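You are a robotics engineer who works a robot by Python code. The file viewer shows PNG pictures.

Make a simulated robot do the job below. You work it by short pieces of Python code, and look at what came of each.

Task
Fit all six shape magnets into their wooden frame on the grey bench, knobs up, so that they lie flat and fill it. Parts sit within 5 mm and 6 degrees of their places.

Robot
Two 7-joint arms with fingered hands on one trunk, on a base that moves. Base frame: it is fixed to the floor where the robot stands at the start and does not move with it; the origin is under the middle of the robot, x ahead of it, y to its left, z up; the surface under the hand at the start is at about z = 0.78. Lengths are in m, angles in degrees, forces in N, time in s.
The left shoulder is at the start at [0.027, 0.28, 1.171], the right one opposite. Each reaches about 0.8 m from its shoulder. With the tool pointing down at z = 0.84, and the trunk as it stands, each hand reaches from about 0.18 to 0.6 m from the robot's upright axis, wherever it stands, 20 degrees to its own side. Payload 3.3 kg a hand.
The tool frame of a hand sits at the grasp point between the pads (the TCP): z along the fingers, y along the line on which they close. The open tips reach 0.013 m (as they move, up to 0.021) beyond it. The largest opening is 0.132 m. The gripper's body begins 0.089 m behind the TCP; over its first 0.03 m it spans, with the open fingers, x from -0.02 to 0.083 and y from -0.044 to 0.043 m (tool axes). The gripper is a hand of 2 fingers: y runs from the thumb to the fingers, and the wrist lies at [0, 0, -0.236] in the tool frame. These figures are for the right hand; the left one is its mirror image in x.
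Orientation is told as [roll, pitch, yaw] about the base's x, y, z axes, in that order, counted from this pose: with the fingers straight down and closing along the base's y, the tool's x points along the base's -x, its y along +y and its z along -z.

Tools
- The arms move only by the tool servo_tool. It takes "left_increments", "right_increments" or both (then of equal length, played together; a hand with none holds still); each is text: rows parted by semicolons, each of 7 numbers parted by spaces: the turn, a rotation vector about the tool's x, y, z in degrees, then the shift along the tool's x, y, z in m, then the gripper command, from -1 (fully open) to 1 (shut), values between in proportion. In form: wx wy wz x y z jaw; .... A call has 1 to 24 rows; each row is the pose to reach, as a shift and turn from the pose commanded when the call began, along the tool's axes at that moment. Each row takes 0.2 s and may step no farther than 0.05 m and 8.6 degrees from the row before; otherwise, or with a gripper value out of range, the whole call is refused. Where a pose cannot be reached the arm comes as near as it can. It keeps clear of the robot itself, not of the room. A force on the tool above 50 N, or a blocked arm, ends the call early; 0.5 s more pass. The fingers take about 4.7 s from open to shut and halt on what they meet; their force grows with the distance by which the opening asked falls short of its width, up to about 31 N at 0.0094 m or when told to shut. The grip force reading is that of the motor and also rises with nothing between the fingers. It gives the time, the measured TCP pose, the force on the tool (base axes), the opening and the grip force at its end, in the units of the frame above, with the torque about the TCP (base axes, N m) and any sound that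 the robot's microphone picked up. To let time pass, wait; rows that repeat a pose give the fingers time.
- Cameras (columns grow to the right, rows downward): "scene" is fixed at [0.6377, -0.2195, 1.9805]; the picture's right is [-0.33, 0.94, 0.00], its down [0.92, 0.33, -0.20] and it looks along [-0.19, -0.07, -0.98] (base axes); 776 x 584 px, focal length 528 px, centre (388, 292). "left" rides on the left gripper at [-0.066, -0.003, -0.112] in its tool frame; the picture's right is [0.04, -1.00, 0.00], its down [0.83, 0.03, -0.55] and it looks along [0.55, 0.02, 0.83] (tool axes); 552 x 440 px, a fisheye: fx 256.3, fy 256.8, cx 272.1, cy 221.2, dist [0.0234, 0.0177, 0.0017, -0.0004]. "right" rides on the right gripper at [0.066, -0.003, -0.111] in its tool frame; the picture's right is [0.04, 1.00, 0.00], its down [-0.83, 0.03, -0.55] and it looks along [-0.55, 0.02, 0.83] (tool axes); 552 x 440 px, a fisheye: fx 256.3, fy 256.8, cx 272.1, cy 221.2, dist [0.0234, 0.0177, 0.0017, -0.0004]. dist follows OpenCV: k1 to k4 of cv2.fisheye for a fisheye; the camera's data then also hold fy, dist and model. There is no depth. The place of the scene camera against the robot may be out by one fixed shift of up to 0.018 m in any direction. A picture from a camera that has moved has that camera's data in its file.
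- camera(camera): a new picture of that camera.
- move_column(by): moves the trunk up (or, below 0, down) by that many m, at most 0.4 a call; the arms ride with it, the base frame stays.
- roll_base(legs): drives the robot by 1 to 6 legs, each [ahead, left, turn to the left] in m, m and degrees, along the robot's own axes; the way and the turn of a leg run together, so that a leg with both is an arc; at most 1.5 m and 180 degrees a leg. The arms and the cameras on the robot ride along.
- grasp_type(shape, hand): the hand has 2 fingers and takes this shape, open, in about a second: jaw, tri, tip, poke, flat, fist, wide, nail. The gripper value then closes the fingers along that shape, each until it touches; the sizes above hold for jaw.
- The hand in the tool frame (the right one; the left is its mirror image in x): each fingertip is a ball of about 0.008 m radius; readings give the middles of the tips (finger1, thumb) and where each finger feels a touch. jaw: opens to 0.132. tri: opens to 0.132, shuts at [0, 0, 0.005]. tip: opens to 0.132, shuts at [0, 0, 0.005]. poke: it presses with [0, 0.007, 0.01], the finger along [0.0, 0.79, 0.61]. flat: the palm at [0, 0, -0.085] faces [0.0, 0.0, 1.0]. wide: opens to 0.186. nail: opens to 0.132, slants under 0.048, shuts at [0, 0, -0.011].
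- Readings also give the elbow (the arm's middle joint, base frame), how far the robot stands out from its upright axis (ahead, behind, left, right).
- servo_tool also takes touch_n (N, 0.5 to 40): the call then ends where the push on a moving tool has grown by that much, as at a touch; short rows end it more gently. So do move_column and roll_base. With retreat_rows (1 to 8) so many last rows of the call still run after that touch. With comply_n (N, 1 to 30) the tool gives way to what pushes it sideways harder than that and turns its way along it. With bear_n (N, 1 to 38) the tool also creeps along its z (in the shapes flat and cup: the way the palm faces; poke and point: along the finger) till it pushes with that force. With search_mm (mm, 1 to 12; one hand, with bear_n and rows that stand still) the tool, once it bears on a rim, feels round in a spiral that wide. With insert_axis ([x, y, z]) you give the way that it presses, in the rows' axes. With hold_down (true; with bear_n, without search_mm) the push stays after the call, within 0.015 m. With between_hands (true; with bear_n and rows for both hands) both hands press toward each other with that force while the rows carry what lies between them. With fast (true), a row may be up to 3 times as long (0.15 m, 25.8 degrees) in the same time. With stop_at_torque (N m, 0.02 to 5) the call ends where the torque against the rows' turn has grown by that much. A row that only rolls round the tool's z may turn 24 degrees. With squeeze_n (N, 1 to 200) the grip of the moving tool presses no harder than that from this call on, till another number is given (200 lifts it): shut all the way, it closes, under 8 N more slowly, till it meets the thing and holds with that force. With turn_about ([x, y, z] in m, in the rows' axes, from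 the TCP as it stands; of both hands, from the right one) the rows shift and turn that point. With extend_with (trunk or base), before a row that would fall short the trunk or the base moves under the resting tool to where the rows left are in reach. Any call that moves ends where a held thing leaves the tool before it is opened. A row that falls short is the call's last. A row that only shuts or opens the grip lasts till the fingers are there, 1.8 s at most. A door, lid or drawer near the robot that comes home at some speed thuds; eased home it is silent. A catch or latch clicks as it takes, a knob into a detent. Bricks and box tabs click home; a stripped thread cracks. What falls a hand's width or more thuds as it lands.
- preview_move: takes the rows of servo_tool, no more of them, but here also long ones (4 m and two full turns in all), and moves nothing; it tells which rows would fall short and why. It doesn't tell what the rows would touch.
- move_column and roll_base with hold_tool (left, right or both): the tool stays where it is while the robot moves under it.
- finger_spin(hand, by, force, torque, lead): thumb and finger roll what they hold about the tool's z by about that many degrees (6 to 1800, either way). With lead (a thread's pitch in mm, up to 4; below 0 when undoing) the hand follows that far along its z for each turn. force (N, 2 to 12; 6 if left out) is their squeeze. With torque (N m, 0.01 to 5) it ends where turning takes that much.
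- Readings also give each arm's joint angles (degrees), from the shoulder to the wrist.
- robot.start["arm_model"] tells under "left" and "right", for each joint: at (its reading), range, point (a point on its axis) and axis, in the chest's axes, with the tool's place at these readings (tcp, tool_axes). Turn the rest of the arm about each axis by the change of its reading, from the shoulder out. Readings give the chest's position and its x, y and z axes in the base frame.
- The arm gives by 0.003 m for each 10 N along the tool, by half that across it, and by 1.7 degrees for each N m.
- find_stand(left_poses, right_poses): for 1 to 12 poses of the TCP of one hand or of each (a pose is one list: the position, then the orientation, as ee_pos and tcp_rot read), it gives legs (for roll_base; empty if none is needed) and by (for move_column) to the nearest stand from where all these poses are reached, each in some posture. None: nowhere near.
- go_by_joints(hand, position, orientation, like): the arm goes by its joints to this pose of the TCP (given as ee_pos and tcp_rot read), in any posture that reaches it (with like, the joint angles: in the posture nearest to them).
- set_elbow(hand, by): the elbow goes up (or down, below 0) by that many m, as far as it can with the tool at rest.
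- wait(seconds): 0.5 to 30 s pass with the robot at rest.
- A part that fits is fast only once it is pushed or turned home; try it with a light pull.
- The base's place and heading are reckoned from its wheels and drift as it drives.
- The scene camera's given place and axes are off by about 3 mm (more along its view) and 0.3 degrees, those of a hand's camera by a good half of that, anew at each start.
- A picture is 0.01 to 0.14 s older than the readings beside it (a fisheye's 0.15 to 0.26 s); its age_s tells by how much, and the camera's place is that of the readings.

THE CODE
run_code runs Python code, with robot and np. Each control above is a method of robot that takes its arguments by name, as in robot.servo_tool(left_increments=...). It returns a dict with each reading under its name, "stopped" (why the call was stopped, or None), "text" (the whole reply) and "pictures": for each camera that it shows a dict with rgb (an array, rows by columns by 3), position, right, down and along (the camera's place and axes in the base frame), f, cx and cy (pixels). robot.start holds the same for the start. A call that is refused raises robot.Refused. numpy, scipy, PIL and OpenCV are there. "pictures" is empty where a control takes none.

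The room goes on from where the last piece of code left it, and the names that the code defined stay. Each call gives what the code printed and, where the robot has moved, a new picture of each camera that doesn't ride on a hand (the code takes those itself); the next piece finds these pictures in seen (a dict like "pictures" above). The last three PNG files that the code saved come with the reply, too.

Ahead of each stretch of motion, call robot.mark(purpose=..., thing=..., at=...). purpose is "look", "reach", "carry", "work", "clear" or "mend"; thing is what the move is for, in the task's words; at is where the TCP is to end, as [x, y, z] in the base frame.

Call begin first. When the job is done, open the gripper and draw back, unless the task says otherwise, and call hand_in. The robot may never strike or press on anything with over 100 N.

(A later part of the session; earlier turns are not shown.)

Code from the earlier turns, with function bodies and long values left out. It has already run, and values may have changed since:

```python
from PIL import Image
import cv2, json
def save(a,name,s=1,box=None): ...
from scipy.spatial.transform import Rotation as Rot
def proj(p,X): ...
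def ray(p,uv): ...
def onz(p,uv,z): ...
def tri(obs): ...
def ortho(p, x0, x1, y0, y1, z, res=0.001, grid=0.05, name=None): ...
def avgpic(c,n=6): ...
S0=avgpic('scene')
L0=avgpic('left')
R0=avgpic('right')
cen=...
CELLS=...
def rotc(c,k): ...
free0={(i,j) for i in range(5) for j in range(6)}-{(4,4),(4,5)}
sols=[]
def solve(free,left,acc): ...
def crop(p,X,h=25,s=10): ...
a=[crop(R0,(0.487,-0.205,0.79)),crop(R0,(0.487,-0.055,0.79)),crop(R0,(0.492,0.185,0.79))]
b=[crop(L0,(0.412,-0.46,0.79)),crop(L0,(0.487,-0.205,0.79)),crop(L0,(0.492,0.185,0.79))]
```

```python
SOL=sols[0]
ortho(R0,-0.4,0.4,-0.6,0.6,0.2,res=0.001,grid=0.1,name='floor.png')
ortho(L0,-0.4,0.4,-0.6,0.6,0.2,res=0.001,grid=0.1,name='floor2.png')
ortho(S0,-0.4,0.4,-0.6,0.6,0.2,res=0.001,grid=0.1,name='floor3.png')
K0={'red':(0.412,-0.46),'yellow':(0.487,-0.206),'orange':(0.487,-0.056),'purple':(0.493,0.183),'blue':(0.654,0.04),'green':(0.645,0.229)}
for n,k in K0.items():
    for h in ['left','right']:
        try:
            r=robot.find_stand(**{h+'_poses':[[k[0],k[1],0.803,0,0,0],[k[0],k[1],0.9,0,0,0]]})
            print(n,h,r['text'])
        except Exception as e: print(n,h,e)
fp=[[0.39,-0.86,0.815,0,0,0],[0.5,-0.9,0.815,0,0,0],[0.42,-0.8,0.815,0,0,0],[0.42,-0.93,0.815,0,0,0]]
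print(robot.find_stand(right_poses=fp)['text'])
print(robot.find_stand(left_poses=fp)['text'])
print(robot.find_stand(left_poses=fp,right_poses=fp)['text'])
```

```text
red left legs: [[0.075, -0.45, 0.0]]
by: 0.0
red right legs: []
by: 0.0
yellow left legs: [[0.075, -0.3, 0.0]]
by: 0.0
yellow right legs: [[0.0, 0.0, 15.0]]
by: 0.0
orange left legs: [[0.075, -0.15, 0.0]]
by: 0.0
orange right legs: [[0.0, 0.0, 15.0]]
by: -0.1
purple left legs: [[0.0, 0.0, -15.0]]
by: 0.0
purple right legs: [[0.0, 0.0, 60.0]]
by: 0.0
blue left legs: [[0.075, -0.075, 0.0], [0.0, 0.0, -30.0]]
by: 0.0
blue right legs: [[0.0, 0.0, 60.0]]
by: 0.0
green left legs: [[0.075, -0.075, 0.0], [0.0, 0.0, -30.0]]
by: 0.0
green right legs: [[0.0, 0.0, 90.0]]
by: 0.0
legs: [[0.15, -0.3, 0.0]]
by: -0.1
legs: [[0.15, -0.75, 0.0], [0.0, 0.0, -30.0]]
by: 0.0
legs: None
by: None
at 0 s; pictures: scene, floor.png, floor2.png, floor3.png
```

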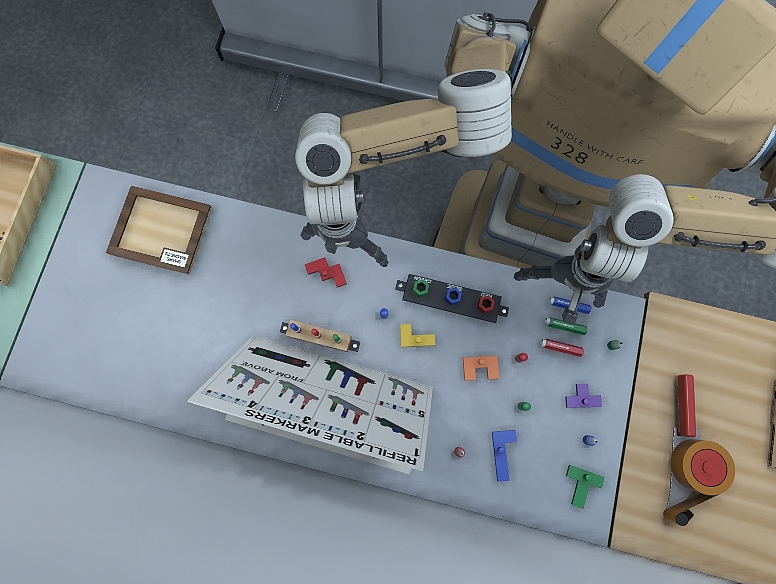

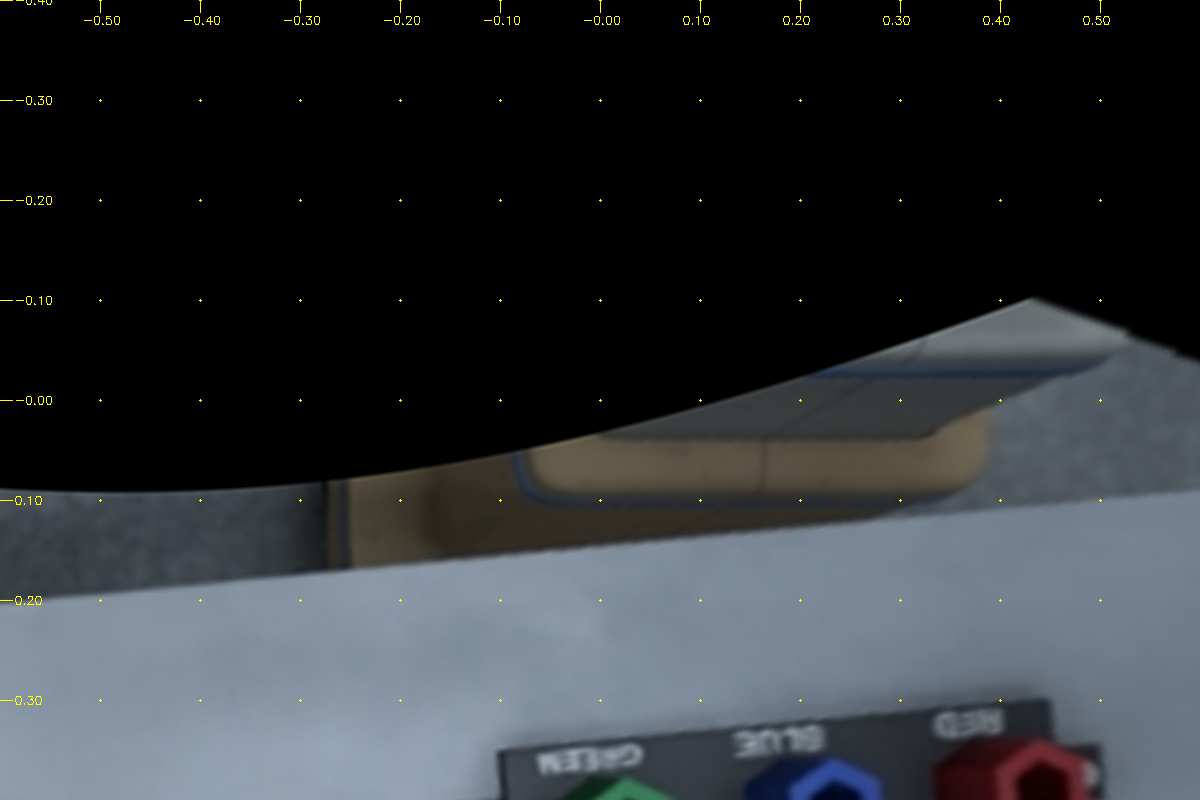

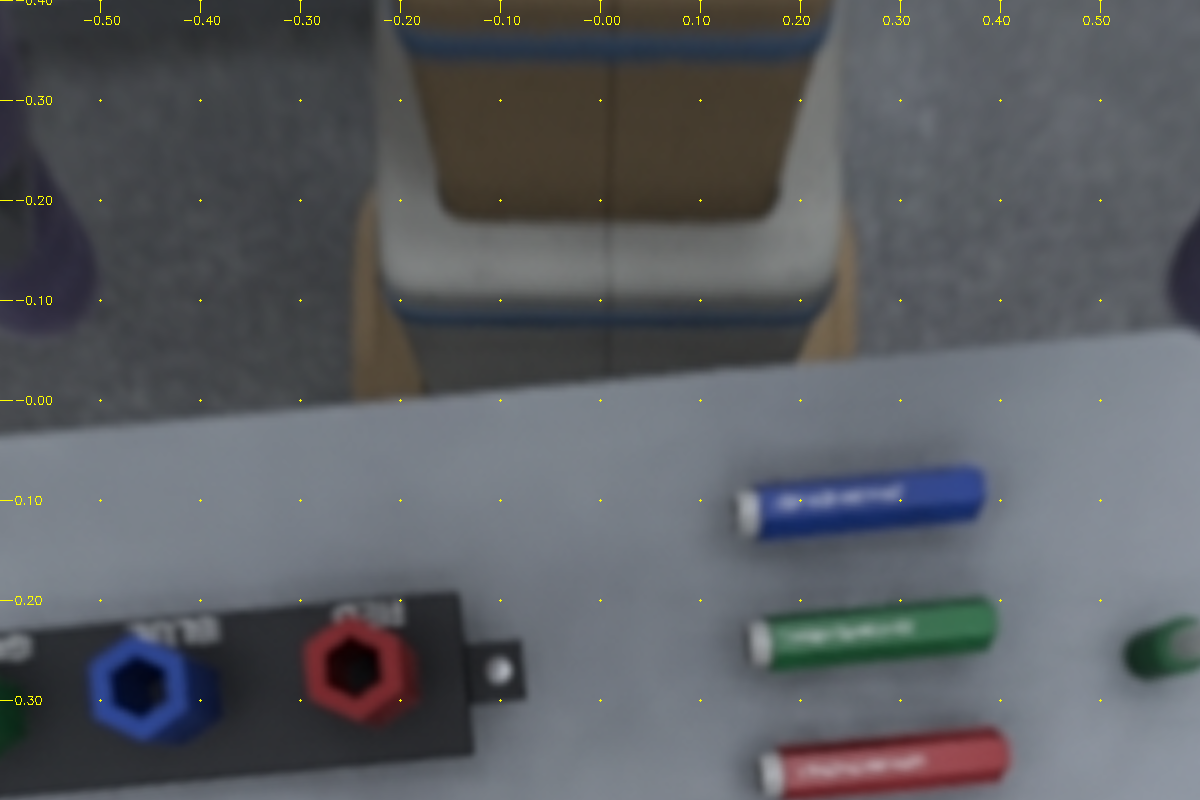

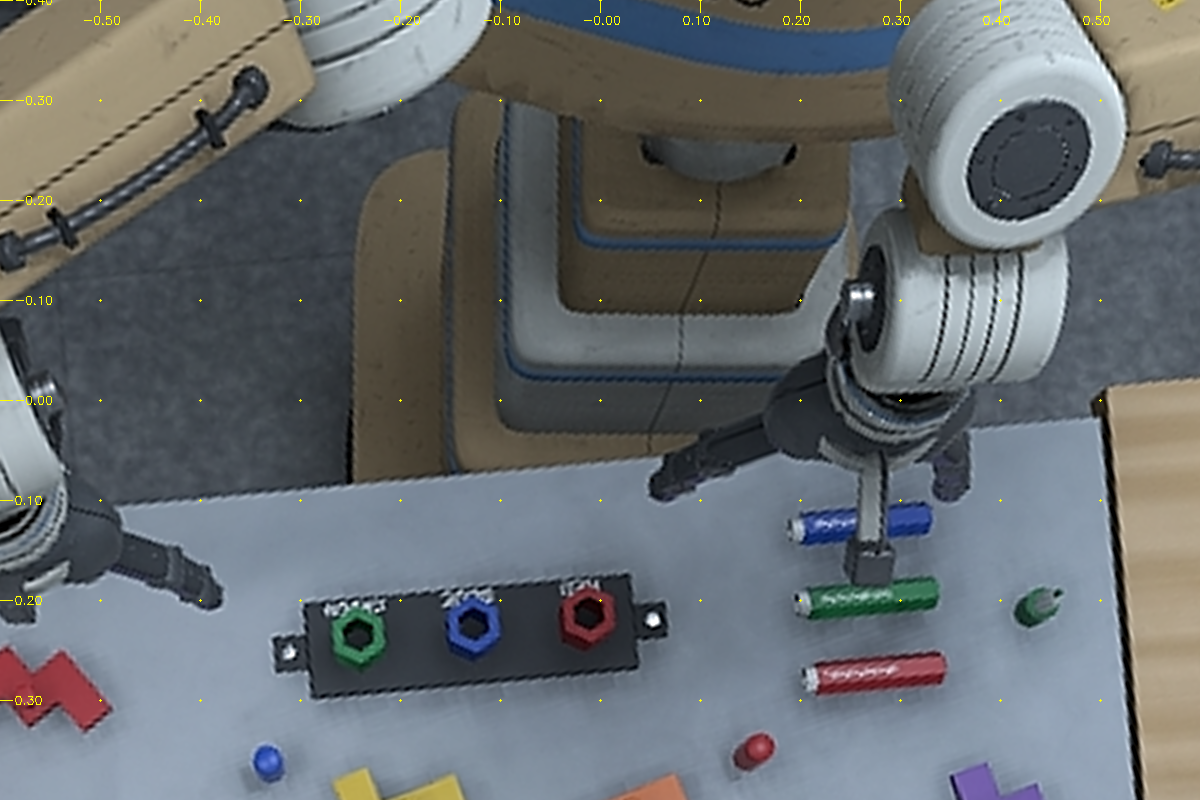

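```python
for x,y in [(0.6,-0.6),(0.7,-0.6),(0.8,-0.6),(0.9,-0.6),(1.0,-0.6),(1.2,-0.6),(0.7,0.2),(0.8,0.2),(0.9,0.2),(1.0,0.2)]:
    for h in ['left','right']:
        r=robot.find_stand(**{h+'_poses':[[x,y,0.85,0,0,0]]})
        print(x,y,h,r['legs'],r['by'])
AM=robot.start['arm_model']
def fk(h,q,full=False):
    m=AM[h]; R=np.eye(3); t=np.zeros(3); pts=[];axs=[]
    for i in range(7):
        p=np.array(m['point'][i]); a=np.array(m['axis'][i]); a=a/np.linalg.norm(a)
        pts.append(R@p+t); axs.append(R@a)
        Ri=cv2.Rodrigues(a*np.radians(q[i]-m['at'][i]))[0]
        t=t+R@(p-Ri@p); R=R@Ri
    P_=R@np.array(m['tcp'])+t; RR=R@np.array(m['tool_axes']).T
    return (P_,RR,np.array(pts),np.array(axs)) if full else (P_,RR)
CH_P=np.array(robot.start['chest position']); CH_R=np.array(robot.start['chest axes']).T
for h in ['left','right']:
    p,R,pts,ax=fk(h,robot.start[h+'_joint angles'],True); print(CH_P+CH_R@p, np.round(CH_R@R,3)); print(np.round(CH_P+pts@CH_R.T,3))
```

```text
0.6 -0.6 left [[0.15, -0.6, 0.0], [0.0, 0.0, -15.0]] 0.0
0.6 -0.6 right [[0.15, -0.15, 0.0]] -0.1
0.7 -0.6 left [[0.225, -0.675, 0.0], [0.0, 0.0, -15.0]] -0.1
0.7 -0.6 right [[0.15, -0.15, 0.0], [0.0, 0.0, 30.0]] -0.1
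0.8 -0.6 left [[0.15, -0.525, 0.0], [0.0, 0.0, -60.0]] 0.0
0.8 -0.6 right [[0.15, -0.3, 0.0], [0.0, 0.0, 60.0]] -0.1
0.9 -0.6 left [[0.225, -0.675, 0.0], [0.0, 0.0, -60.0]] -0.1
0.9 -0.6 right [[0.225, -0.675, 0.0], [0.0, 0.0, 60.0]] -0.1
1.0 -0.6 left [[0.225, -0.675, 0.0], [0.0, 0.0, -60.0]] -0.1
1.0 -0.6 right [[0.225, -0.675, 0.0], [0.0, 0.0, 90.0]] -0.1
1.2 -0.6 left None None
1.2 -0.6 right None None
0.7 0.2 left [[0.15, -0.15, 0.0], [0.0, 0.0, -15.0]] -0.1
0.7 0.2 right [[0.0, 0.0, 90.0]] -0.1
0.8 0.2 left [[0.15, -0.15, 0.0], [0.0, 0.0, -60.0]] -0.1
0.8 0.2 right [[0.15, -0.15, 0.0], [0.0, 0.0, 90.0]] -0.1
0.9 0.2 left None None
0.9 0.2 right None None
1.0 0.2 left None None
1.0 0.2 right None None
[ 3.42736805e-01 -3.85278249e-04  1.04221112e+00] [[-1.     0.002  0.002]
 [ 0.002  1.    -0.   ]
 [-0.002 -0.    -1.   ]]
[[ 0.027  0.214  1.171]
 [ 0.027  0.28   1.171]
 [ 0.096  0.262  1.222]
 [ 0.254  0.193  1.334]
 [ 0.298 -0.002  1.334]
 [ 0.342 -0.     1.279]
 [ 0.342 -0.     1.224]]
[ 0.40792495 -0.38795638  1.0675017 ] [[-1.    -0.     0.002]
 [-0.     1.     0.   ]
 [-0.002  0.    -1.   ]]
[[ 0.027 -0.214  1.171]
 [ 0.027 -0.28   1.171]
 [ 0.091 -0.261  1.228]
 [ 0.252 -0.242  1.355]
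 [ 0.365 -0.407  1.357]
 [ 0.407 -0.388  1.304]
 [ 0.407 -0.388  1.249]]
at 0 s; pictures: scene
```

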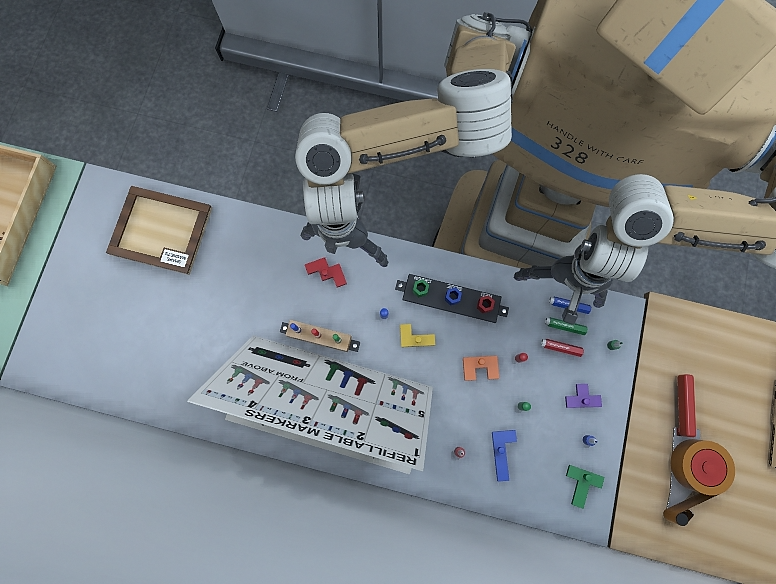

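```python
from scipy.optimize import least_squares
from scipy.ndimage import map_coordinates, gaussian_filter1d
for nm,a,b in [('refill blue',(588,653),(433,457)),('refill green',(674,675),(559,453)),('cap blue',(768,624),(667,306)),('cap red',(1046,712),(986,338)),('cap green',(1052,812),(969,430)),('holder green',(842,574),(760,206)),('sign bl',(503,674),(356,433))]:
    print(nm,*[np.round(v,3) for v in tri([(S0,np.array(a)/2),(R0,np.array(b)/2)])])
print('bench corner',onz(S0,np.array([86,163.]),0.78),onz(S0,np.array([645,298.]),0.78))
for z in (0.9,0.95,1.0): 
    a=onz(S0,np.array([375/2,803/2]),z);b=onz(S0,np.array([848/2,941/2]),z);print(z,a.round(3),b.round(3),np.linalg.norm(a-b))
a=onz(S0,np.array([503/2,674/2]),.79);b=onz(S0,np.array([866/2,772/2]),.79);print(a.round(3),b.round(3),np.linalg.norm(a-b))

def outline(cells):
    cs=set(cells); E={}
    for (i,j) in cs:
        for d,a,b in [((1,0),(.5,-.5),(.5,.5)),((0,1),(.5,.5),(-.5,.5)),((-1,0),(-.5,.5),(-.5,-.5)),((0,-1),(-.5,-.5),(.5,-.5))]:
            if (i+d[0],j+d[1]) not in cs: E[(i+a[0],j+a[1])]=((i+b[0],j+b[1]),d)
    s=min(E); seq=[]; p=s
    while True:
        q,d=E[p]; seq.append((p,d)); p=q
        if p==s: break
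    V=[];N=[];D=[]
    for k,(p,d) in enumerate(seq):
        d0=seq[k-1][1]
        if d0!=d: V.append(p); N.append(np.add(d,d0)); D.append(d)
    return np.array(V),np.array(N,float),np.array(D,float)   # CCW corners, corner normals, normal of edge k->k+1
OUT={n:outline(c) for n,c in CELLS.items()}
OUT['frame']=outline([(i-2,j-2.5) for i,j in free0])
def poly(n,c,g):
    V,N,D=OUT[n]; return V*c-N*g
def pose(x,y,z,th,rx=0,ry=0):
    T=np.eye(4); T[:3,:3]=(Rot.from_rotvec(np.radians([rx,ry,0]))*Rot.from_euler('z',th,degrees=True)).as_matrix(); T[:3,3]=[x,y,z]; return T
def app(T,X): return np.asarray(X)@T[:3,:3].T+T[:3,3]
def samples(n,c,g,per=8,margin=0.12):
    V,N,D=OUT[n]; Q=poly(n,c,g); X=[];Nn=[];I=[]
    for k in range(len(V)):
        L=int(round(np.abs(V[(k+1)%len(V)]-V[k]).sum())); m=margin/L
        for s in np.linspace(m,1-m,L*per):
            X.append(np.r_[Q[k]*(1-s)+Q[(k+1)%len(V)]*s,0]); Nn.append(np.r_[D[k],0]); I.append(k)
    return np.array(X),np.array(Nn),np.array(I)
def samp(p,uv):
    return np.stack([map_coordinates(p['rgb'][...,k].astype(float),[uv[...,1],uv[...,0]],order=1,mode='nearest') for k in range(3)],-1)
def find_edges(p,X,Nn,w=3.0,minc=4):
    uv=proj(p,X); Tn=np.cross([0,0,1.],Nn)
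    t=proj(p,X+Tn*1e-3)-uv; t/=np.linalg.norm(t,axis=1,keepdims=True); n=np.stack([t[:,1],-t[:,0]],1)
    n*=np.sign(((proj(p,X+Nn*1e-3)-uv)*n).sum(1))[:,None]
    s=np.arange(-w-2,w+2.01,0.25); prof=samp(p,uv[:,None]+n[:,None]*s[None,:,None])
    G=np.linalg.norm(gaussian_filter1d(prof,2.5,axis=1,order=1),axis=2)*4
    ismax=np.zeros_like(G,bool); ismax[:,1:-1]=(G[:,1:-1]>=G[:,:-2])&(G[:,1:-1]>G[:,2:]); ismax[:,np.abs(s)>w]=False
    Gm=np.where(ismax,G,0); sc=Gm*np.exp(-0.5*(s/(w*0.6))**2)
    k=np.clip(sc.argmax(1),1,len(s)-2); i=np.arange(len(X)); a,b,c_=G[i,k-1],G[i,k],G[i,k+1]
    off=s[k]+0.25*np.clip(0.5*(a-c_)/np.minimum(a-2*b+c_,-1e-9),-1,1)
    H,W=p['rgb'].shape[:2]
    ok=(Gm[i,k]>minc)&(uv[:,0]>4)&(uv[:,0]<W-5)&(uv[:,1]>4)&(uv[:,1]<H-5)
    if p.get('mask') is not None:
        ok&=~p['mask'][np.clip(uv[:,1].round().astype(int),0,H-1),np.clip(uv[:,0].round().astype(int),0,W-1)]
    return uv+n*off[:,None],n,ok
def fit(n,pics,par,freev,ws=(4,3,2,1.5),prior=None,sel=None):
    par=dict(par); par.setdefault('rx',0); par.setdefault('ry',0)
    sc={'x':1e-3,'y':1e-3,'z':1e-3,'c':1e-3,'g':1e-3,'th':1,'rx':1,'ry':1}
    def model(q):
        X,Nn,I=samples(n,q['c'],q['g']); T=pose(q['x'],q['y'],q['z'],q['th'],q['rx'],q['ry']); return app(T,X),Nn@T[:3,:3].T,I
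    for w in ws:
        X,Nn,I=model(par); obs=[list(find_edges(p,X,Nn,w)) for p in pics]
        if sel is not None:
            for p,o in zip(pics,obs): o[2]=o[2]&sel(p,X,Nn,I)
        def res(v):
            q=dict(par); q.update({k:par[k]+a*sc[k] for k,a in zip(freev,v)}); X,_,_=model(q)
            r=[(((proj(p,X)-e)*nn).sum(1))[ok] for p,(e,nn,ok) in zip(pics,obs)]
            if prior: r.append(np.repeat([(q[k]-m)/s*0.05 for k,(m,s) in prior.items()],100))
            return np.concatenate(r)
        r=least_squares(res,np.zeros(len(freev)),loss='cauchy',f_scale=max(0.4,w/4),diff_step=None)
        par.update({k:float(par[k]+a*sc[k]) for k,a in zip(freev,r.x)})
    m=sum(o[2].sum() for o in obs)
    par['med']=float(np.median(np.abs(r.fun[:m]))); par['n']=int(m)
    return par
def show(q): return {k:(round(v,4) if k in 'xyzcg' else round(v,2)) for k,v in q.items()}
init={'red':(0.411,-0.4565,40),'yellow':(0.487,-0.202,21),'orange':(0.487,-0.052,22),'purple':(0.493,0.188,21),'blue':(0.654,0.043,23),'green':(0.645,0.234,0)}
SP={}
for n,(x,y,t) in init.items():
    SP[n]=fit(n,[S0],dict(x=x,y=y,z=0.787,th=t,c=0.026,g=0.001),['x','y','th','c','g'],ws=(2,1.5,1.5)); print(n,show(SP[n]))
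for n in ['red','yellow','orange']:
    q=dict(SP[n]); q['y']-=0.004;q['x']+=0.001; print('R',n,show(fit(n,[R0],q,['x','y','th','c','g'],ws=(2,1.5,1.5))))
for n in ['yellow','purple']:
    q=dict(SP[n]); q['y']-=0.005; print('L',n,show(fit(n,[L0],q,['x','y','th','c','g'],ws=(2,1.5,1.5))))
SF=fit('frame',[S0],dict(x=0.442,y=-0.865,z=0.797,th=4.7,c=0.026,g=-0.001),['x','y','th','c','g'],ws=(3,2,1.5,1.5)); print(show(SF))
```

```text
refill blue [ 0.558 -0.46   0.88 ] [[-1.  -0.5]
 [ 1.7 -0.1]]
refill green [ 0.55  -0.368  0.878] [[-2.  -0.2]
 [ 2.9 -0.7]]
cap blue [ 0.458 -0.294  0.82 ] [[-0.8  0.2]
 [ 1.2 -0.7]]
cap red [0.448 0.027 0.82 ] [[-0.2  0.2]
 [ 0.3 -0.3]]
cap green [0.549 0.063 0.817] [[-0.5  0.4]
 [ 0.6 -0.4]]
holder green [ 0.376 -0.234  0.815] [[-0.7  0.5]
 [ 1.  -0.9]]
sign bl [ 0.605 -0.561  0.779] [[ 0.3  0.1]
 [-0.4 -0. ]]
bench corner [ 0.34448842 -1.10636497  0.78      ] [0.21816355 0.26414747 0.78      ]
0.9 [ 0.771 -0.598  0.9  ] [ 0.739 -0.109  0.9  ] 0.49031594307585546
0.95 [ 0.765 -0.581  0.95 ] [ 0.734 -0.114  0.95 ] 0.467626635205617
1.0 [ 0.759 -0.563  1.   ] [ 0.729 -0.119  1.   ] 0.4449373273353784
[ 0.606 -0.558  0.79 ] [ 0.573 -0.136  0.79 ] 0.4232691460945532
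red {'x': 0.4115, 'y': -0.4546, 'z': 0.787, 'th': 39.75, 'c': 0.0265, 'g': 0.0008, 'rx': 0, 'ry': 0, 'med': 0.17, 'n': 96}
yellow {'x': 0.4865, 'y': -0.2017, 'z': 0.787, 'th': 21.92, 'c': 0.0263, 'g': 0.001, 'rx': 0, 'ry': 0, 'med': 0.12, 'n': 80}
orange {'x': 0.4858, 'y': -0.0528, 'z': 0.787, 'th': 22.29, 'c': 0.0261, 'g': 0.001, 'rx': 0, 'ry': 0, 'med': 0.11, 'n': 96}
purple {'x': 0.4926, 'y': 0.1894, 'z': 0.787, 'th': 21.4, 'c': 0.0253, 'g': -0.0004, 'rx': 0, 'ry': 0, 'med': 0.12, 'n': 80}
blue {'x': 0.6531, 'y': 0.0424, 'z': 0.787, 'th': 23.7, 'c': 0.026, 'g': -0.0005, 'rx': 0, 'ry': 0, 'med': 0.13, 'n': 96}
green {'x': 0.6453, 'y': 0.2341, 'z': 0.787, 'th': 0.05, 'c': 0.0261, 'g': 0.0005, 'rx': 0, 'ry': 0, 'med': 0.21, 'n': 96}
R red {'x': 0.4133, 'y': -0.457, 'z': 0.787, 'th': 40.21, 'c': 0.0259, 'g': -0.0003, 'rx': 0, 'ry': 0, 'med': 0.21, 'n': 96}
R yellow {'x': 0.4884, 'y': -0.2051, 'z': 0.787, 'th': 22.33, 'c': 0.026, 'g': 0.0007, 'rx': 0, 'ry': 0, 'med': 0.05, 'n': 78}
R orange {'x': 0.4872, 'y': -0.0565, 'z': 0.787, 'th': 22.69, 'c': 0.0261, 'g': 0.0009, 'rx': 0, 'ry': 0, 'med': 0.06, 'n': 92}
L yellow {'x': 0.4874, 'y': -0.2063, 'z': 0.787, 'th': 22.2, 'c': 0.0259, 'g': 0.0006, 'rx': 0, 'ry': 0, 'med': 0.04, 'n': 80}
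L purple {'x': 0.4931, 'y': 0.1825, 'z': 0.787, 'th': 21.04, 'c': 0.0257, 'g': 0.0007, 'rx': 0, 'ry': 0, 'med': 0.08, 'n': 80}
{'x': 0.4424, 'y': -0.8599, 'z': 0.797, 'th': 4.89, 'c': 0.0238, 'g': -0.0061, 'rx': 0, 'ry': 0, 'med': 0.16, 'n': 176}
at 0 s; pictures: none, as the robot has not moved
```

```python
def overlay(p,items,name=None,s=3,box=None):
    im=np.clip(p['rgb'],0,255).astype(np.uint8)
    if box is None: box=(0,0,im.shape[1],im.shape[0])
    im=cv2.resize(im[box[1]:box[3],box[0]:box[2]],None,fx=s,fy=s,interpolation=cv2.INTER_CUBIC)
    for it in items:
        if isinstance(it,tuple):
            n,q=it; X,_,_=samples(n,q['c'],q['g'],per=6,margin=0); X=app(pose(q['x'],q['y'],q['z'],q['th'],q.get('rx',0),q.get('ry',0)),X)
        else: X=np.atleast_2d(it)
        for u in (proj(p,X)-box[:2]+0.5)*s-0.5: cv2.circle(im,(int(round(u[0])),int(round(u[1]))),1,(0,255,255),-1)
    if name: save(im,name)
    return im
SF=fit('frame',[S0],dict(x=0.440,y=-0.862,z=0.797,th=4.8,c=0.026,g=-0.001),['x','y','th'],ws=(1.5,1,1)); print(show(SF))
overlay(S0,[('frame',SF)],'f.png',8,(100,175,220,285))
R00=np.diag([-1.,1,-1])
def Rtool(rpy): return Rot.from_euler('xyz',rpy,degrees=True).as_matrix()@R00
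def Rz(a): return Rot.from_euler('z',a,degrees=True).as_matrix()
def ik(h,P_,yaw,stand,q0=None,dz=0,free7=True):
    Rb=Rz(stand[2]); cp=Rb@CH_P+[stand[0],stand[1],dz]; cr=Rb@CH_R
    pt=cr.T@(np.array(P_)-cp); Rt=cr.T@Rtool([0,0,yaw]); rg=np.array(AM[h]['range'],float)
    if free7: rg[6]=[-500,500]
    q0=np.array(AM[h]['at'] if q0 is None else q0,float)
    if free7: q0[6]=(90-(yaw-stand[2]))*(1 if h=='right' else -1)
    def f(q):
        p,R=fk(h,q); return np.r_[(p-pt)*1000,cv2.Rodrigues(R@Rt.T)[0].ravel()*300,(q-q0)*0.002]
    r=least_squares(f,np.clip(q0,rg[:,0]+.01,rg[:,1]-.01),bounds=(rg[:,0],rg[:,1]))
    return np.round(r.x),round(float(np.linalg.norm(r.fun[:6])),1)
def slot(n,F):
    (i,j),k=SOL[n]; X=app(pose(F['x'],F['y'],F['z'],F['th']),[(i-2)*0.026,(j-2.5)*0.026,0]); return X,F['th']+90*k
plan=[('red','right',(0,0,0),85,(0.125,-0.76,-27)),('purple','left',(0.04,-0.03,-15),111,(0.125,-0.76,-27)),
('green','left',(0.085,-0.06,-30),90,(0.125,-0.76,-15)),('yellow','right',(0.085,-0.06,0),-24,(0.125,-0.76,-15)),
('blue','left',(0.09,-0.2,-30),158,(0.125,-0.76,-15)),('orange','right',(0.075,-0.075,20),-38,(0.125,-0.76,-15))]
for n,h,s1,y1,s2 in plan:
    X,th=slot(n,SF); d=(th-SP[n]['th']+180)%360-180
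    print(n,h,X.round(3),round(d))
    for z in (0.8,0.95): print('  pick',z,*ik(h,[*K0[n],z],y1,s1),' place',*ik(h,[X[0],X[1]-0.003,z+0.01],y1+d,s2))
```

```text
{'x': 0.4422, 'y': -0.8621, 'z': 0.797, 'th': 5.06, 'c': 0.026, 'g': -0.001, 'rx': 0, 'ry': 0, 'med': 0.33, 'n': 176}
red right [ 0.443 -0.875  0.797] 55
  pick 0.8 [ 99.  -1. 121.  79.  61.  13.  15.] 0.0  place [ 79. -23. 147.   2.  82.  51.  28.] 103.9
  pick 0.95 [116.  -4. 109.  83.  75.  26.  16.] 0.0  place [ 91. -23. 147.   2.  84.  46.  30.] 150.4
purple left [ 0.422 -0.929  0.797] -106
  pick 0.8 [  90.   45. -103.   99.  -76.   -4.   -0.] 0.0  place [  96.  -17. -112.   74.  -68.   11.  -56.] 0.0
  pick 0.95 [ 119.   44. -111.  106.  -83.   18.    5.] 0.0  place [ 118.  -15. -102.   78.  -77.   28.  -54.] 0.0
green left [ 0.467 -0.847  0.797] 95
  pick 0.8 [ 100.   70. -119.   86.  -69.    4.  -44.] 0.0  place [  96.  -13. -111.   76.  -70.    9.  110.] 0.0
  pick 0.95 [ 142.   64. -143.   91.  -83.   19.  -42.] 0.0  place [ 116.  -11. -101.   80.  -79.   26.  112.] 0.0
yellow right [ 0.411 -0.8    0.797] 73
  pick 0.8 [103. -23. 147.  65.  54.  32. 160.] 70.1  place [ 76. -23. 147.   2.  84.  51. 132.] 131.9
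  pick 0.95 [123. -23. 147.  64.  74.  46. 175.] 67.5  place [ 88. -23. 147.   2.  84.  46. 133.] 189.3
blue left [ 0.389 -0.854  0.797] -109
  pick 0.8 [  97.   63. -116.   86.  -69.    4.   31.] 0.0  place [  99.  -19. -112.   89.  -65.    7.   -7.] 0.0
  pick 0.95 [ 132.   59. -133.   91.  -84.   19.   33.] 0.0  place [118. -14. -94.  93. -77.  24.  -6.] 0.0
orange right [ 0.497 -0.896  0.797] 163
  pick 0.8 [ 80. -18. 125.   2.  84.  39. 251.] 64.7  place [ 82. -23. 141.   2.  82.  53.  55.] 45.0
  pick 0.95 [116. -23. 147.  47.  84.  50. 228.] 74.2  place [105. -23. 147.  24.  84.  48.  44.] 89.6
at 0 s; pictures: f.png
```

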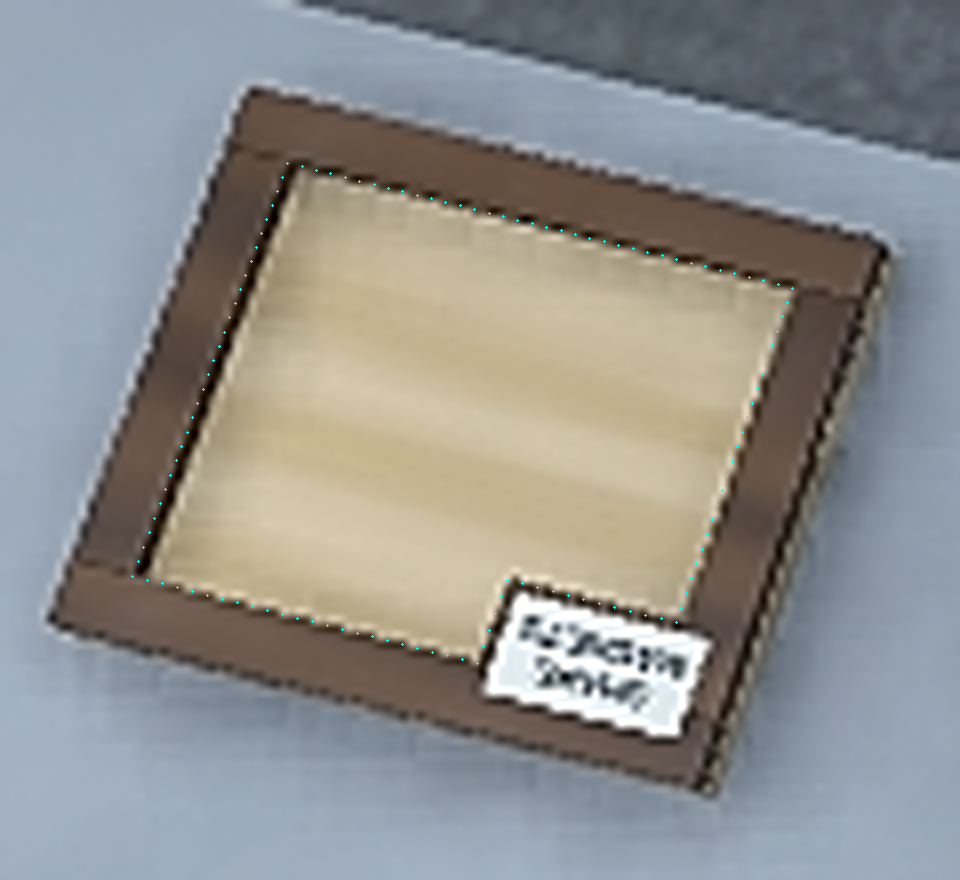

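```python
ST=dict(robot.start)
def upd(r):
    ST.update({k:v for k,v in r.items() if k not in('pictures',)}); return r
def gval(w): return float(np.clip(1-2*w/0.132,-1,1))
GR={'left':-1.0,'right':-1.0}; YAW={'left':0.0,'right':0.0}
def cur(h):
    r=np.array(ST[h+'_tcp_rot'],float); r[2]+=360*round((YAW[h]-r[2])/360); YAW[h]=r[2]
    return np.array(ST[h+'_ee_pos'],float),r
def Ttool(h,st=None):
    st=st or ST; T=np.eye(4); T[:3,:3]=Rtool(st[h+'_tcp_rot']); T[:3,3]=st[h+'_ee_pos']; return T
def ease(n):
    v=np.minimum(1,np.minimum(np.arange(1,n+1),np.arange(n,0,-1))/3.0); return np.cumsum(v)/v.sum()
def path(h,pts,yaw=None,rp=(0,0),step=0.035,astep=8.0,n=None,yspan=(0,1),nmin=1):
    p0,r0=cur(h); Pn=np.array([p0]+[np.array(p,float) for p in pts])
    for _ in range(4):   # round the corners
        if len(Pn)>2:
            Q=[Pn[0]]
            for i in range(1,len(Pn)-1): Q+=[0.75*Pn[i]+0.25*Pn[i-1],0.75*Pn[i]+0.25*Pn[i+1]]
            Pn=np.array(Q+[Pn[-1]])
    L=np.r_[0,np.cumsum(np.linalg.norm(np.diff(Pn,axis=0),axis=1)+1e-9)]
    r1=np.array([rp[0],rp[1],r0[2] if yaw is None else yaw]) if rp is not None else np.array([r0[0],r0[1],r0[2] if yaw is None else yaw])
    for m in ([n] if n else range(nmin,80)):
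        s=ease(m); pp=np.stack([np.interp(s*L[-1],L,Pn[:,k]) for k in range(3)],1)
        u=np.clip((s-yspan[0])/(yspan[1]-yspan[0]),0,1); rr=r0+u[:,None]*(r1-r0)
        if np.linalg.norm(np.diff(np.vstack([p0,pp]),axis=0),axis=1).max()<=step and np.linalg.norm(np.diff(np.vstack([r0,rr]),axis=0),axis=1).max()<=astep: break
    return pp,rr
def rows(h,pp,rr,g=None):
    p0,r0=cur(h); Rc=Rtool(r0); g=np.broadcast_to(GR[h] if g is None else g,(len(pp),)); out=[]
    for p,r,gg in zip(pp,rr,g):
        w=Rot.from_matrix(Rc.T@Rtool(r)).as_rotvec(degrees=True); d=Rc.T@(p-p0)
        out.append('%.3f %.3f %.3f %.5f %.5f %.5f %.4f'%(*w,*d,gg))
    return '; '.join(out)
def brief(h):
    print(h,'t',ST['time'],'stop',ST['stopped'],'pos',ST[h+'_ee_pos'],'rot',ST[h+'_tcp_rot'],'F',ST[h+'_wrist_force'],'M',ST[h+'_moment'],'w',ST[h+'_gripper_width'],'gf',ST[h+'_grip_force'],'q',ST[h+'_joint angles'])
def go(h,pts,yaw=None,g=None,opts={},**kw):
    pp,rr=path(h,pts,yaw,**kw); assert len(pp)<=24,len(pp)
    r=upd(robot.servo_tool(**{h+'_increments':rows(h,pp,rr,g)},**opts))
    if g is not None: GR[h]=float(np.ravel(g)[-1])
    if not r['stopped']: YAW[h]=rr[-1][2]
    brief(h); return r
def prev(h,pts,yaw=None,**kw):
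    pp,rr=path(h,pts,yaw,**kw); print(len(pp),robot.preview_move(**{h+'_increments':rows(h,pp,rr)})['text'])
prev('right',[[0.4125,-0.458,0.86],[0.4125,-0.458,0.80]],85)
prev('left',[[0.493,0.183,0.9],[0.493,0.183,0.80]],111)
for z in (0.8,0.85,0.95): print(ik('left',[0.493,0.183,z],111,(0,0,0)))
for n,s1,y1,s2 in [('red',(0,0,0),85,(0.09,-0.45,0)),('yellow',(0.04,-0.04,22),-10,(0.09,-0.45,0)),('orange',(0.02,-0.02,45),112,(0.09,-0.45,0))]:
    X,th=slot(n,SF); d=(th-SP[n]['th']+180)%360-180; h='right'
    for z in (0.8,0.95): print(n,'  pick',z,*ik(h,[*K0[n],z],y1,s1),' place',*ik(h,[X[0],X[1]-0.003,z+0.01],y1+d,s2))
```

```text
13 every row is in reach
right fingertips at the last pose, as now bent (base frame): [[0.338, -0.451, 0.797], [0.485, -0.464, 0.797]]
16 every row is in reach
left fingertips at the last pose, as now bent (base frame): [[0.423, 0.158, 0.796], [0.562, 0.211, 0.796]]
(array([  90.,    5., -108.,   46.,  -75.,   11.,  -26.]), 0.0)
(array([  95.,    6., -105.,   50.,  -81.,   12.,  -24.]), 0.0)
(array([ 111.,    5., -115.,   54.,  -83.,   29.,  -22.]), 0.0)
red   pick 0.8 [ 99.  -1. 121.  79.  61.  13.  15.] 0.0  place [104.  -9. 122. 103.  59.   5. -52.] 0.0
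red   pick 0.95 [116.  -4. 109.  83.  75.  26.  16.] 0.0  place [118. -15. 104. 107.  76.  23. -52.] 0.0
yellow   pick 0.8 [111. -23. 138. 112.  47.   3. 130.] 0.0  place [107. -23. 127. 119.  56.  -1.  26.] 0.0
yellow   pick 0.95 [140. -22. 140. 119.  46.  26. 125.] 0.0  place [139. -23. 130. 125.  51.  25.  21.] 0.0
orange   pick 0.8 [104. -23. 126. 121.  58.  -5.  20.] 0.0  place [ 101.   -3.  120.   83.   61.   12. -175.] 0.0
orange   pick 0.95 [137. -23. 128. 129.  51.  22.  13.] 0.0  place [ 118.   -6.  109.   86.   76.   27. -174.] 0.0
at 0 s; pictures: scene
```

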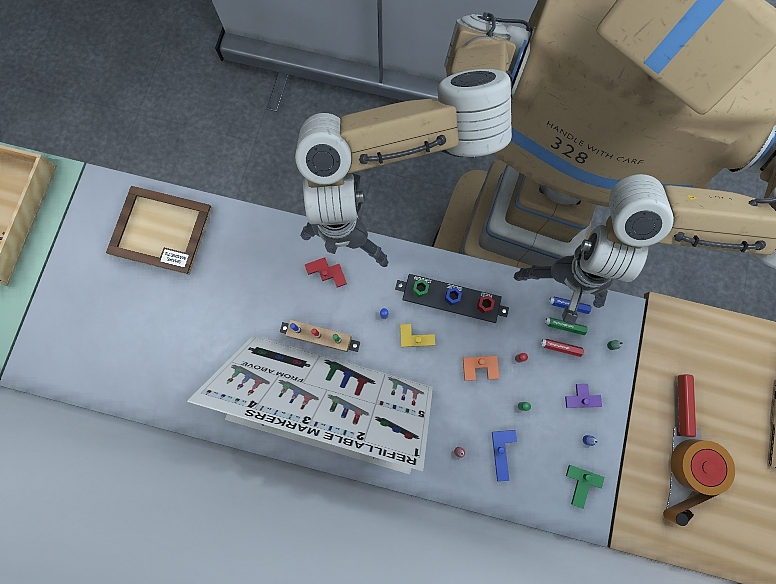

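```python
VIEWS=[]
def snap(h,tag,n=4):
    p=avgpic(h,n); p['T']=Ttool(h); p['h']=h; p['tag']=tag; p['tips']=np.array(ST[h+'_fingertips']); p['base']=list(ST['robot x, y, heading']); VIEWS.append(p); return p
R0['T']=Ttool('right'); L0['T']=Ttool('left'); R0['h']='right'; L0['h']='left'
robot.mark(purpose='reach',thing='red shape magnet',at=[0.4125,-0.458,0.802])
r=go('right',[[0.4125,-0.458,0.93],[0.4125,-0.458,0.845]],85,g=gval(0.036),nmin=17)
print(r['text'])
import time; time.sleep(0.4)
p=snap('right','red hover'); save(p['rgb'],'r.png',2)
print({k:v for k,v in p.items() if k!='rgb'})
```

```text
right t 4.4 stop None pos [0.4119, -0.4569, 0.8482] rot [0.0, 0.3, 85.1] F [0.1, -0.4, 0.0] M [0.01, 0.02, 0.02] w 0.0351 gf 0.0 q [103.9, -4.6, 113.7, 84.6, 68.0, 13.9, 14.7]
time: 4.4
left_ee_pos: [0.3466, -0.0017, 1.0396]
left_tcp_rot: [0.2, 0.1, 0.0]
left_wrist_force: [0.7, 0.1, 0.3]
left_moment: [-0.01, 0.0, 0.04]
left_gripper_width: 0.132
left_grip_force: 0.1
left_shape: jaw
left_fingertips: [[0.0, 0.0739, 0.0054], [-0.0002, -0.0749, 0.0051]]
left_joint angles: [128.2, -11.8, -98.0, 76.0, -83.8, 38.1, -92.6]
left_elbow: [0.2523, 0.1909, 1.3316]
right_ee_pos: [0.4119, -0.4569, 0.8482]
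right_tcp_rot: [0.0, 0.3, 85.1]
right_wrist_force: [0.1, -0.4, 0.0]
right_moment: [0.01, 0.02, 0.02]
right_gripper_width: 0.0351
right_grip_force: 0.0
right_shape: jaw
right_fingertips: [[0.0003, 0.0262, 0.0044], [-0.0004, -0.0258, 0.005]]
right_joint angles: [103.9, -4.6, 113.7, 84.6, 68.0, 13.9, 14.7]
right_elbow: [0.315, -0.2825, 1.2202]
right joints allow a turn about the tool's z of: [170.0, -190.0]
trunk travel left (down, up): [-0.453, 0.308]
robot x, y, heading: [0.002, -0.0006, -0.0]
stands out: [0.479, 0.28, 0.34, 0.548]
chest position: [0.0118, -0.0017, 1.1709]
chest axes: [[0.9993, 0.0001, -0.0365], [0.0, 1.0, 0.0015], [0.0365, -0.0015, 0.9993]]
{'position': array([ 0.4107, -0.5211,  0.96  ]), 'right': array([-9.991e-01,  4.370e-02, -9.000e-04]), 'down': array([0.036 , 0.8345, 0.5499]), 'along': array([ 0.0248,  0.5493, -0.8352]), 'f': 256.3, 'cx': 272.1, 'cy': 221.2, 'fy': 256.8, 'dist': array([ 0.0234,  0.0177,  0.0017, -0.0004]), 'model': 'fisheye', 'age_s': 0.21, 'sd': 1.832690463118882, 'T': array([[-8.54157523e-02, -9.96345296e-01, -4.47239920e-04,
         4.11900000e-01],
       [-9.96331639e-01,  8.54169231e-02, -5.21682793e-03,
        -4.56900000e-01],
       [ 5.23596383e-03,  0.00000000e+00, -9.99986292e-01,
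         8.48200000e-01],
       [ 0.00000000e+00,  0.00000000e+00,  0.00000000e+00,
         1.00000000e+00]]), 'h': 'right', 'tag': 'red hover', 'tips': array([[ 0.0003,  0.0262,  0.0044],
       [-0.0004, -0.0258,  0.005 ]]), 'base': [0.002, -0.0006, -0.0]}
at 4 s; pictures: scene, r.png
```

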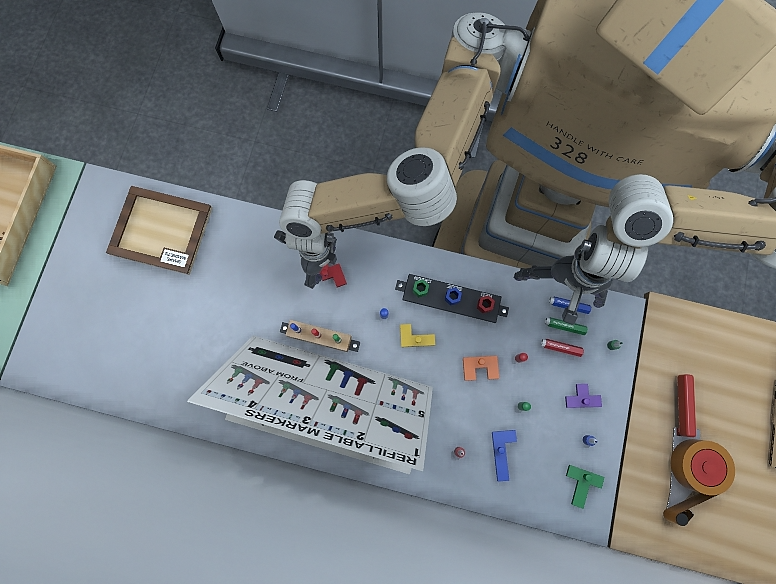

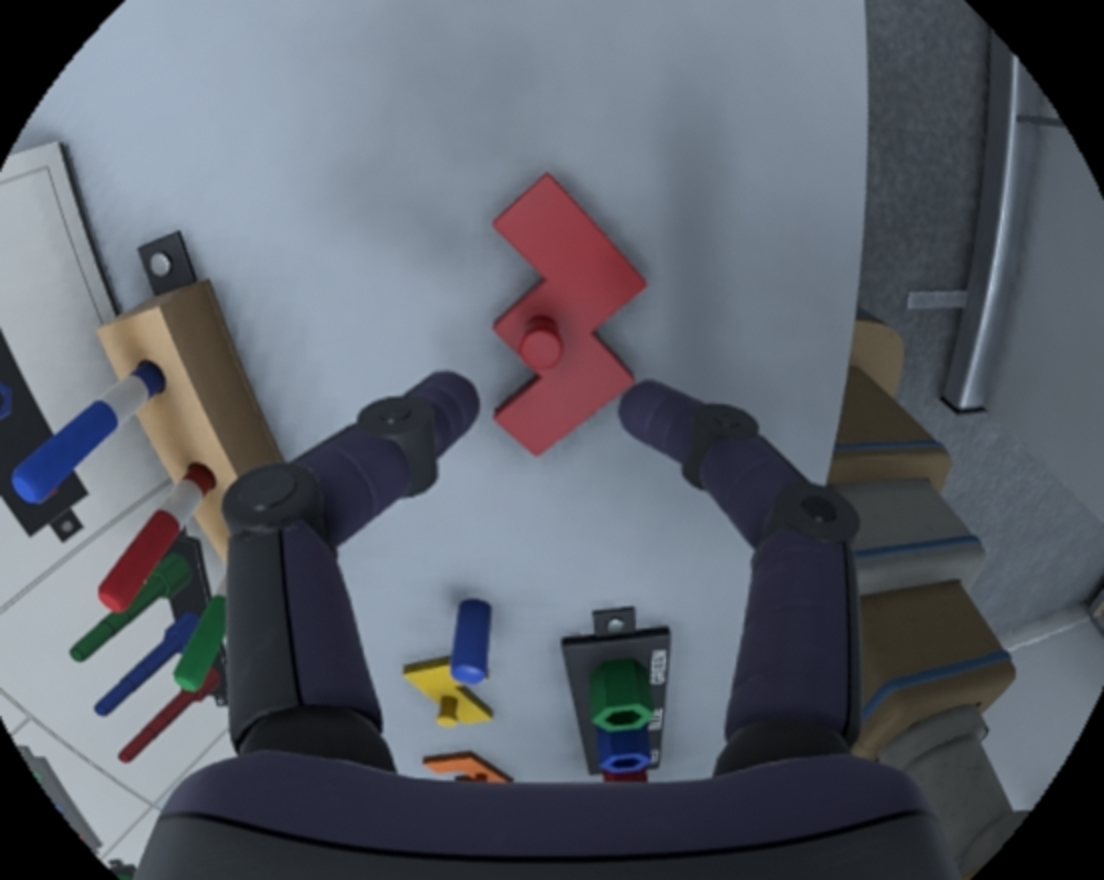

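```python
def Tcam(p):
    T=np.eye(4); T[:3,:3]=np.stack([p['right'],p['down'],p['along']],1); T[:3,3]=p['position']; return T
for pp_ in (R0,p,L0): print(np.round(np.linalg.inv(pp_['T'])@Tcam(pp_),4)[:3])
q=fit('red',[p],dict(x=0.413,y=-0.457,z=0.787,th=40,c=0.026,g=0.0008),['x','y','z','th','g']); print(show(q))
print(show(fit('red',[p],q,['x','y','z','th','g','rx','ry'])))
print(show(fit('red',[p,R0],q,['x','y','z','th','g','c'],ws=(1.5,1))))
def circ(x,y,z,r,n=24):
    a=np.linspace(0,2*np.pi,n,endpoint=False); return np.stack([x+r*np.cos(a),y+r*np.sin(a),z+0*a],1)
overlay(p,[('red',q),circ(q['x'],q['y'],q['z']+0.018,0.007),circ(q['x'],q['y'],q['z'],0.0055),app(p['T'],p['tips'])],'r.png',7,(195,75,355,240))
save(np.hstack([crop(p,(0.487,-0.205,0.79),25,14),crop(p,(q['x'],q['y'],0.795),25,14)]),'k.png')
qred=q
```

```text
[[ 0.042  -0.8325 -0.5524  0.0654]
 [ 0.9992  0.0356  0.0224 -0.002 ]
 [ 0.0011 -0.5529  0.8333 -0.1117]]
[[ 0.0418 -0.8316 -0.5538  0.0647]
 [ 0.9992  0.0354  0.0222 -0.0043]
 [ 0.0011 -0.5543  0.8323 -0.1115]]
[[ 0.042   0.8324  0.5527 -0.0662]
 [-0.9992  0.0344  0.0243 -0.0024]
 [ 0.0012 -0.5532  0.833  -0.1112]]
{'x': 0.4151, 'y': -0.4576, 'z': 0.792, 'th': 40.36, 'c': 0.026, 'g': 0.0006, 'rx': 0, 'ry': 0, 'med': 0.24, 'n': 96}
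{'x': 0.4151, 'y': -0.4582, 'z': 0.7944, 'th': 40.34, 'c': 0.026, 'g': 0.0008, 'rx': -1.96, 'ry': -0.03, 'med': 0.2, 'n': 96}
{'x': 0.4149, 'y': -0.4571, 'z': 0.7907, 'th': 40.04, 'c': 0.0263, 'g': 0.0009, 'rx': 0, 'ry': 0, 'med': 0.31, 'n': 184}
at 4 s; pictures: r.png, k.png
```

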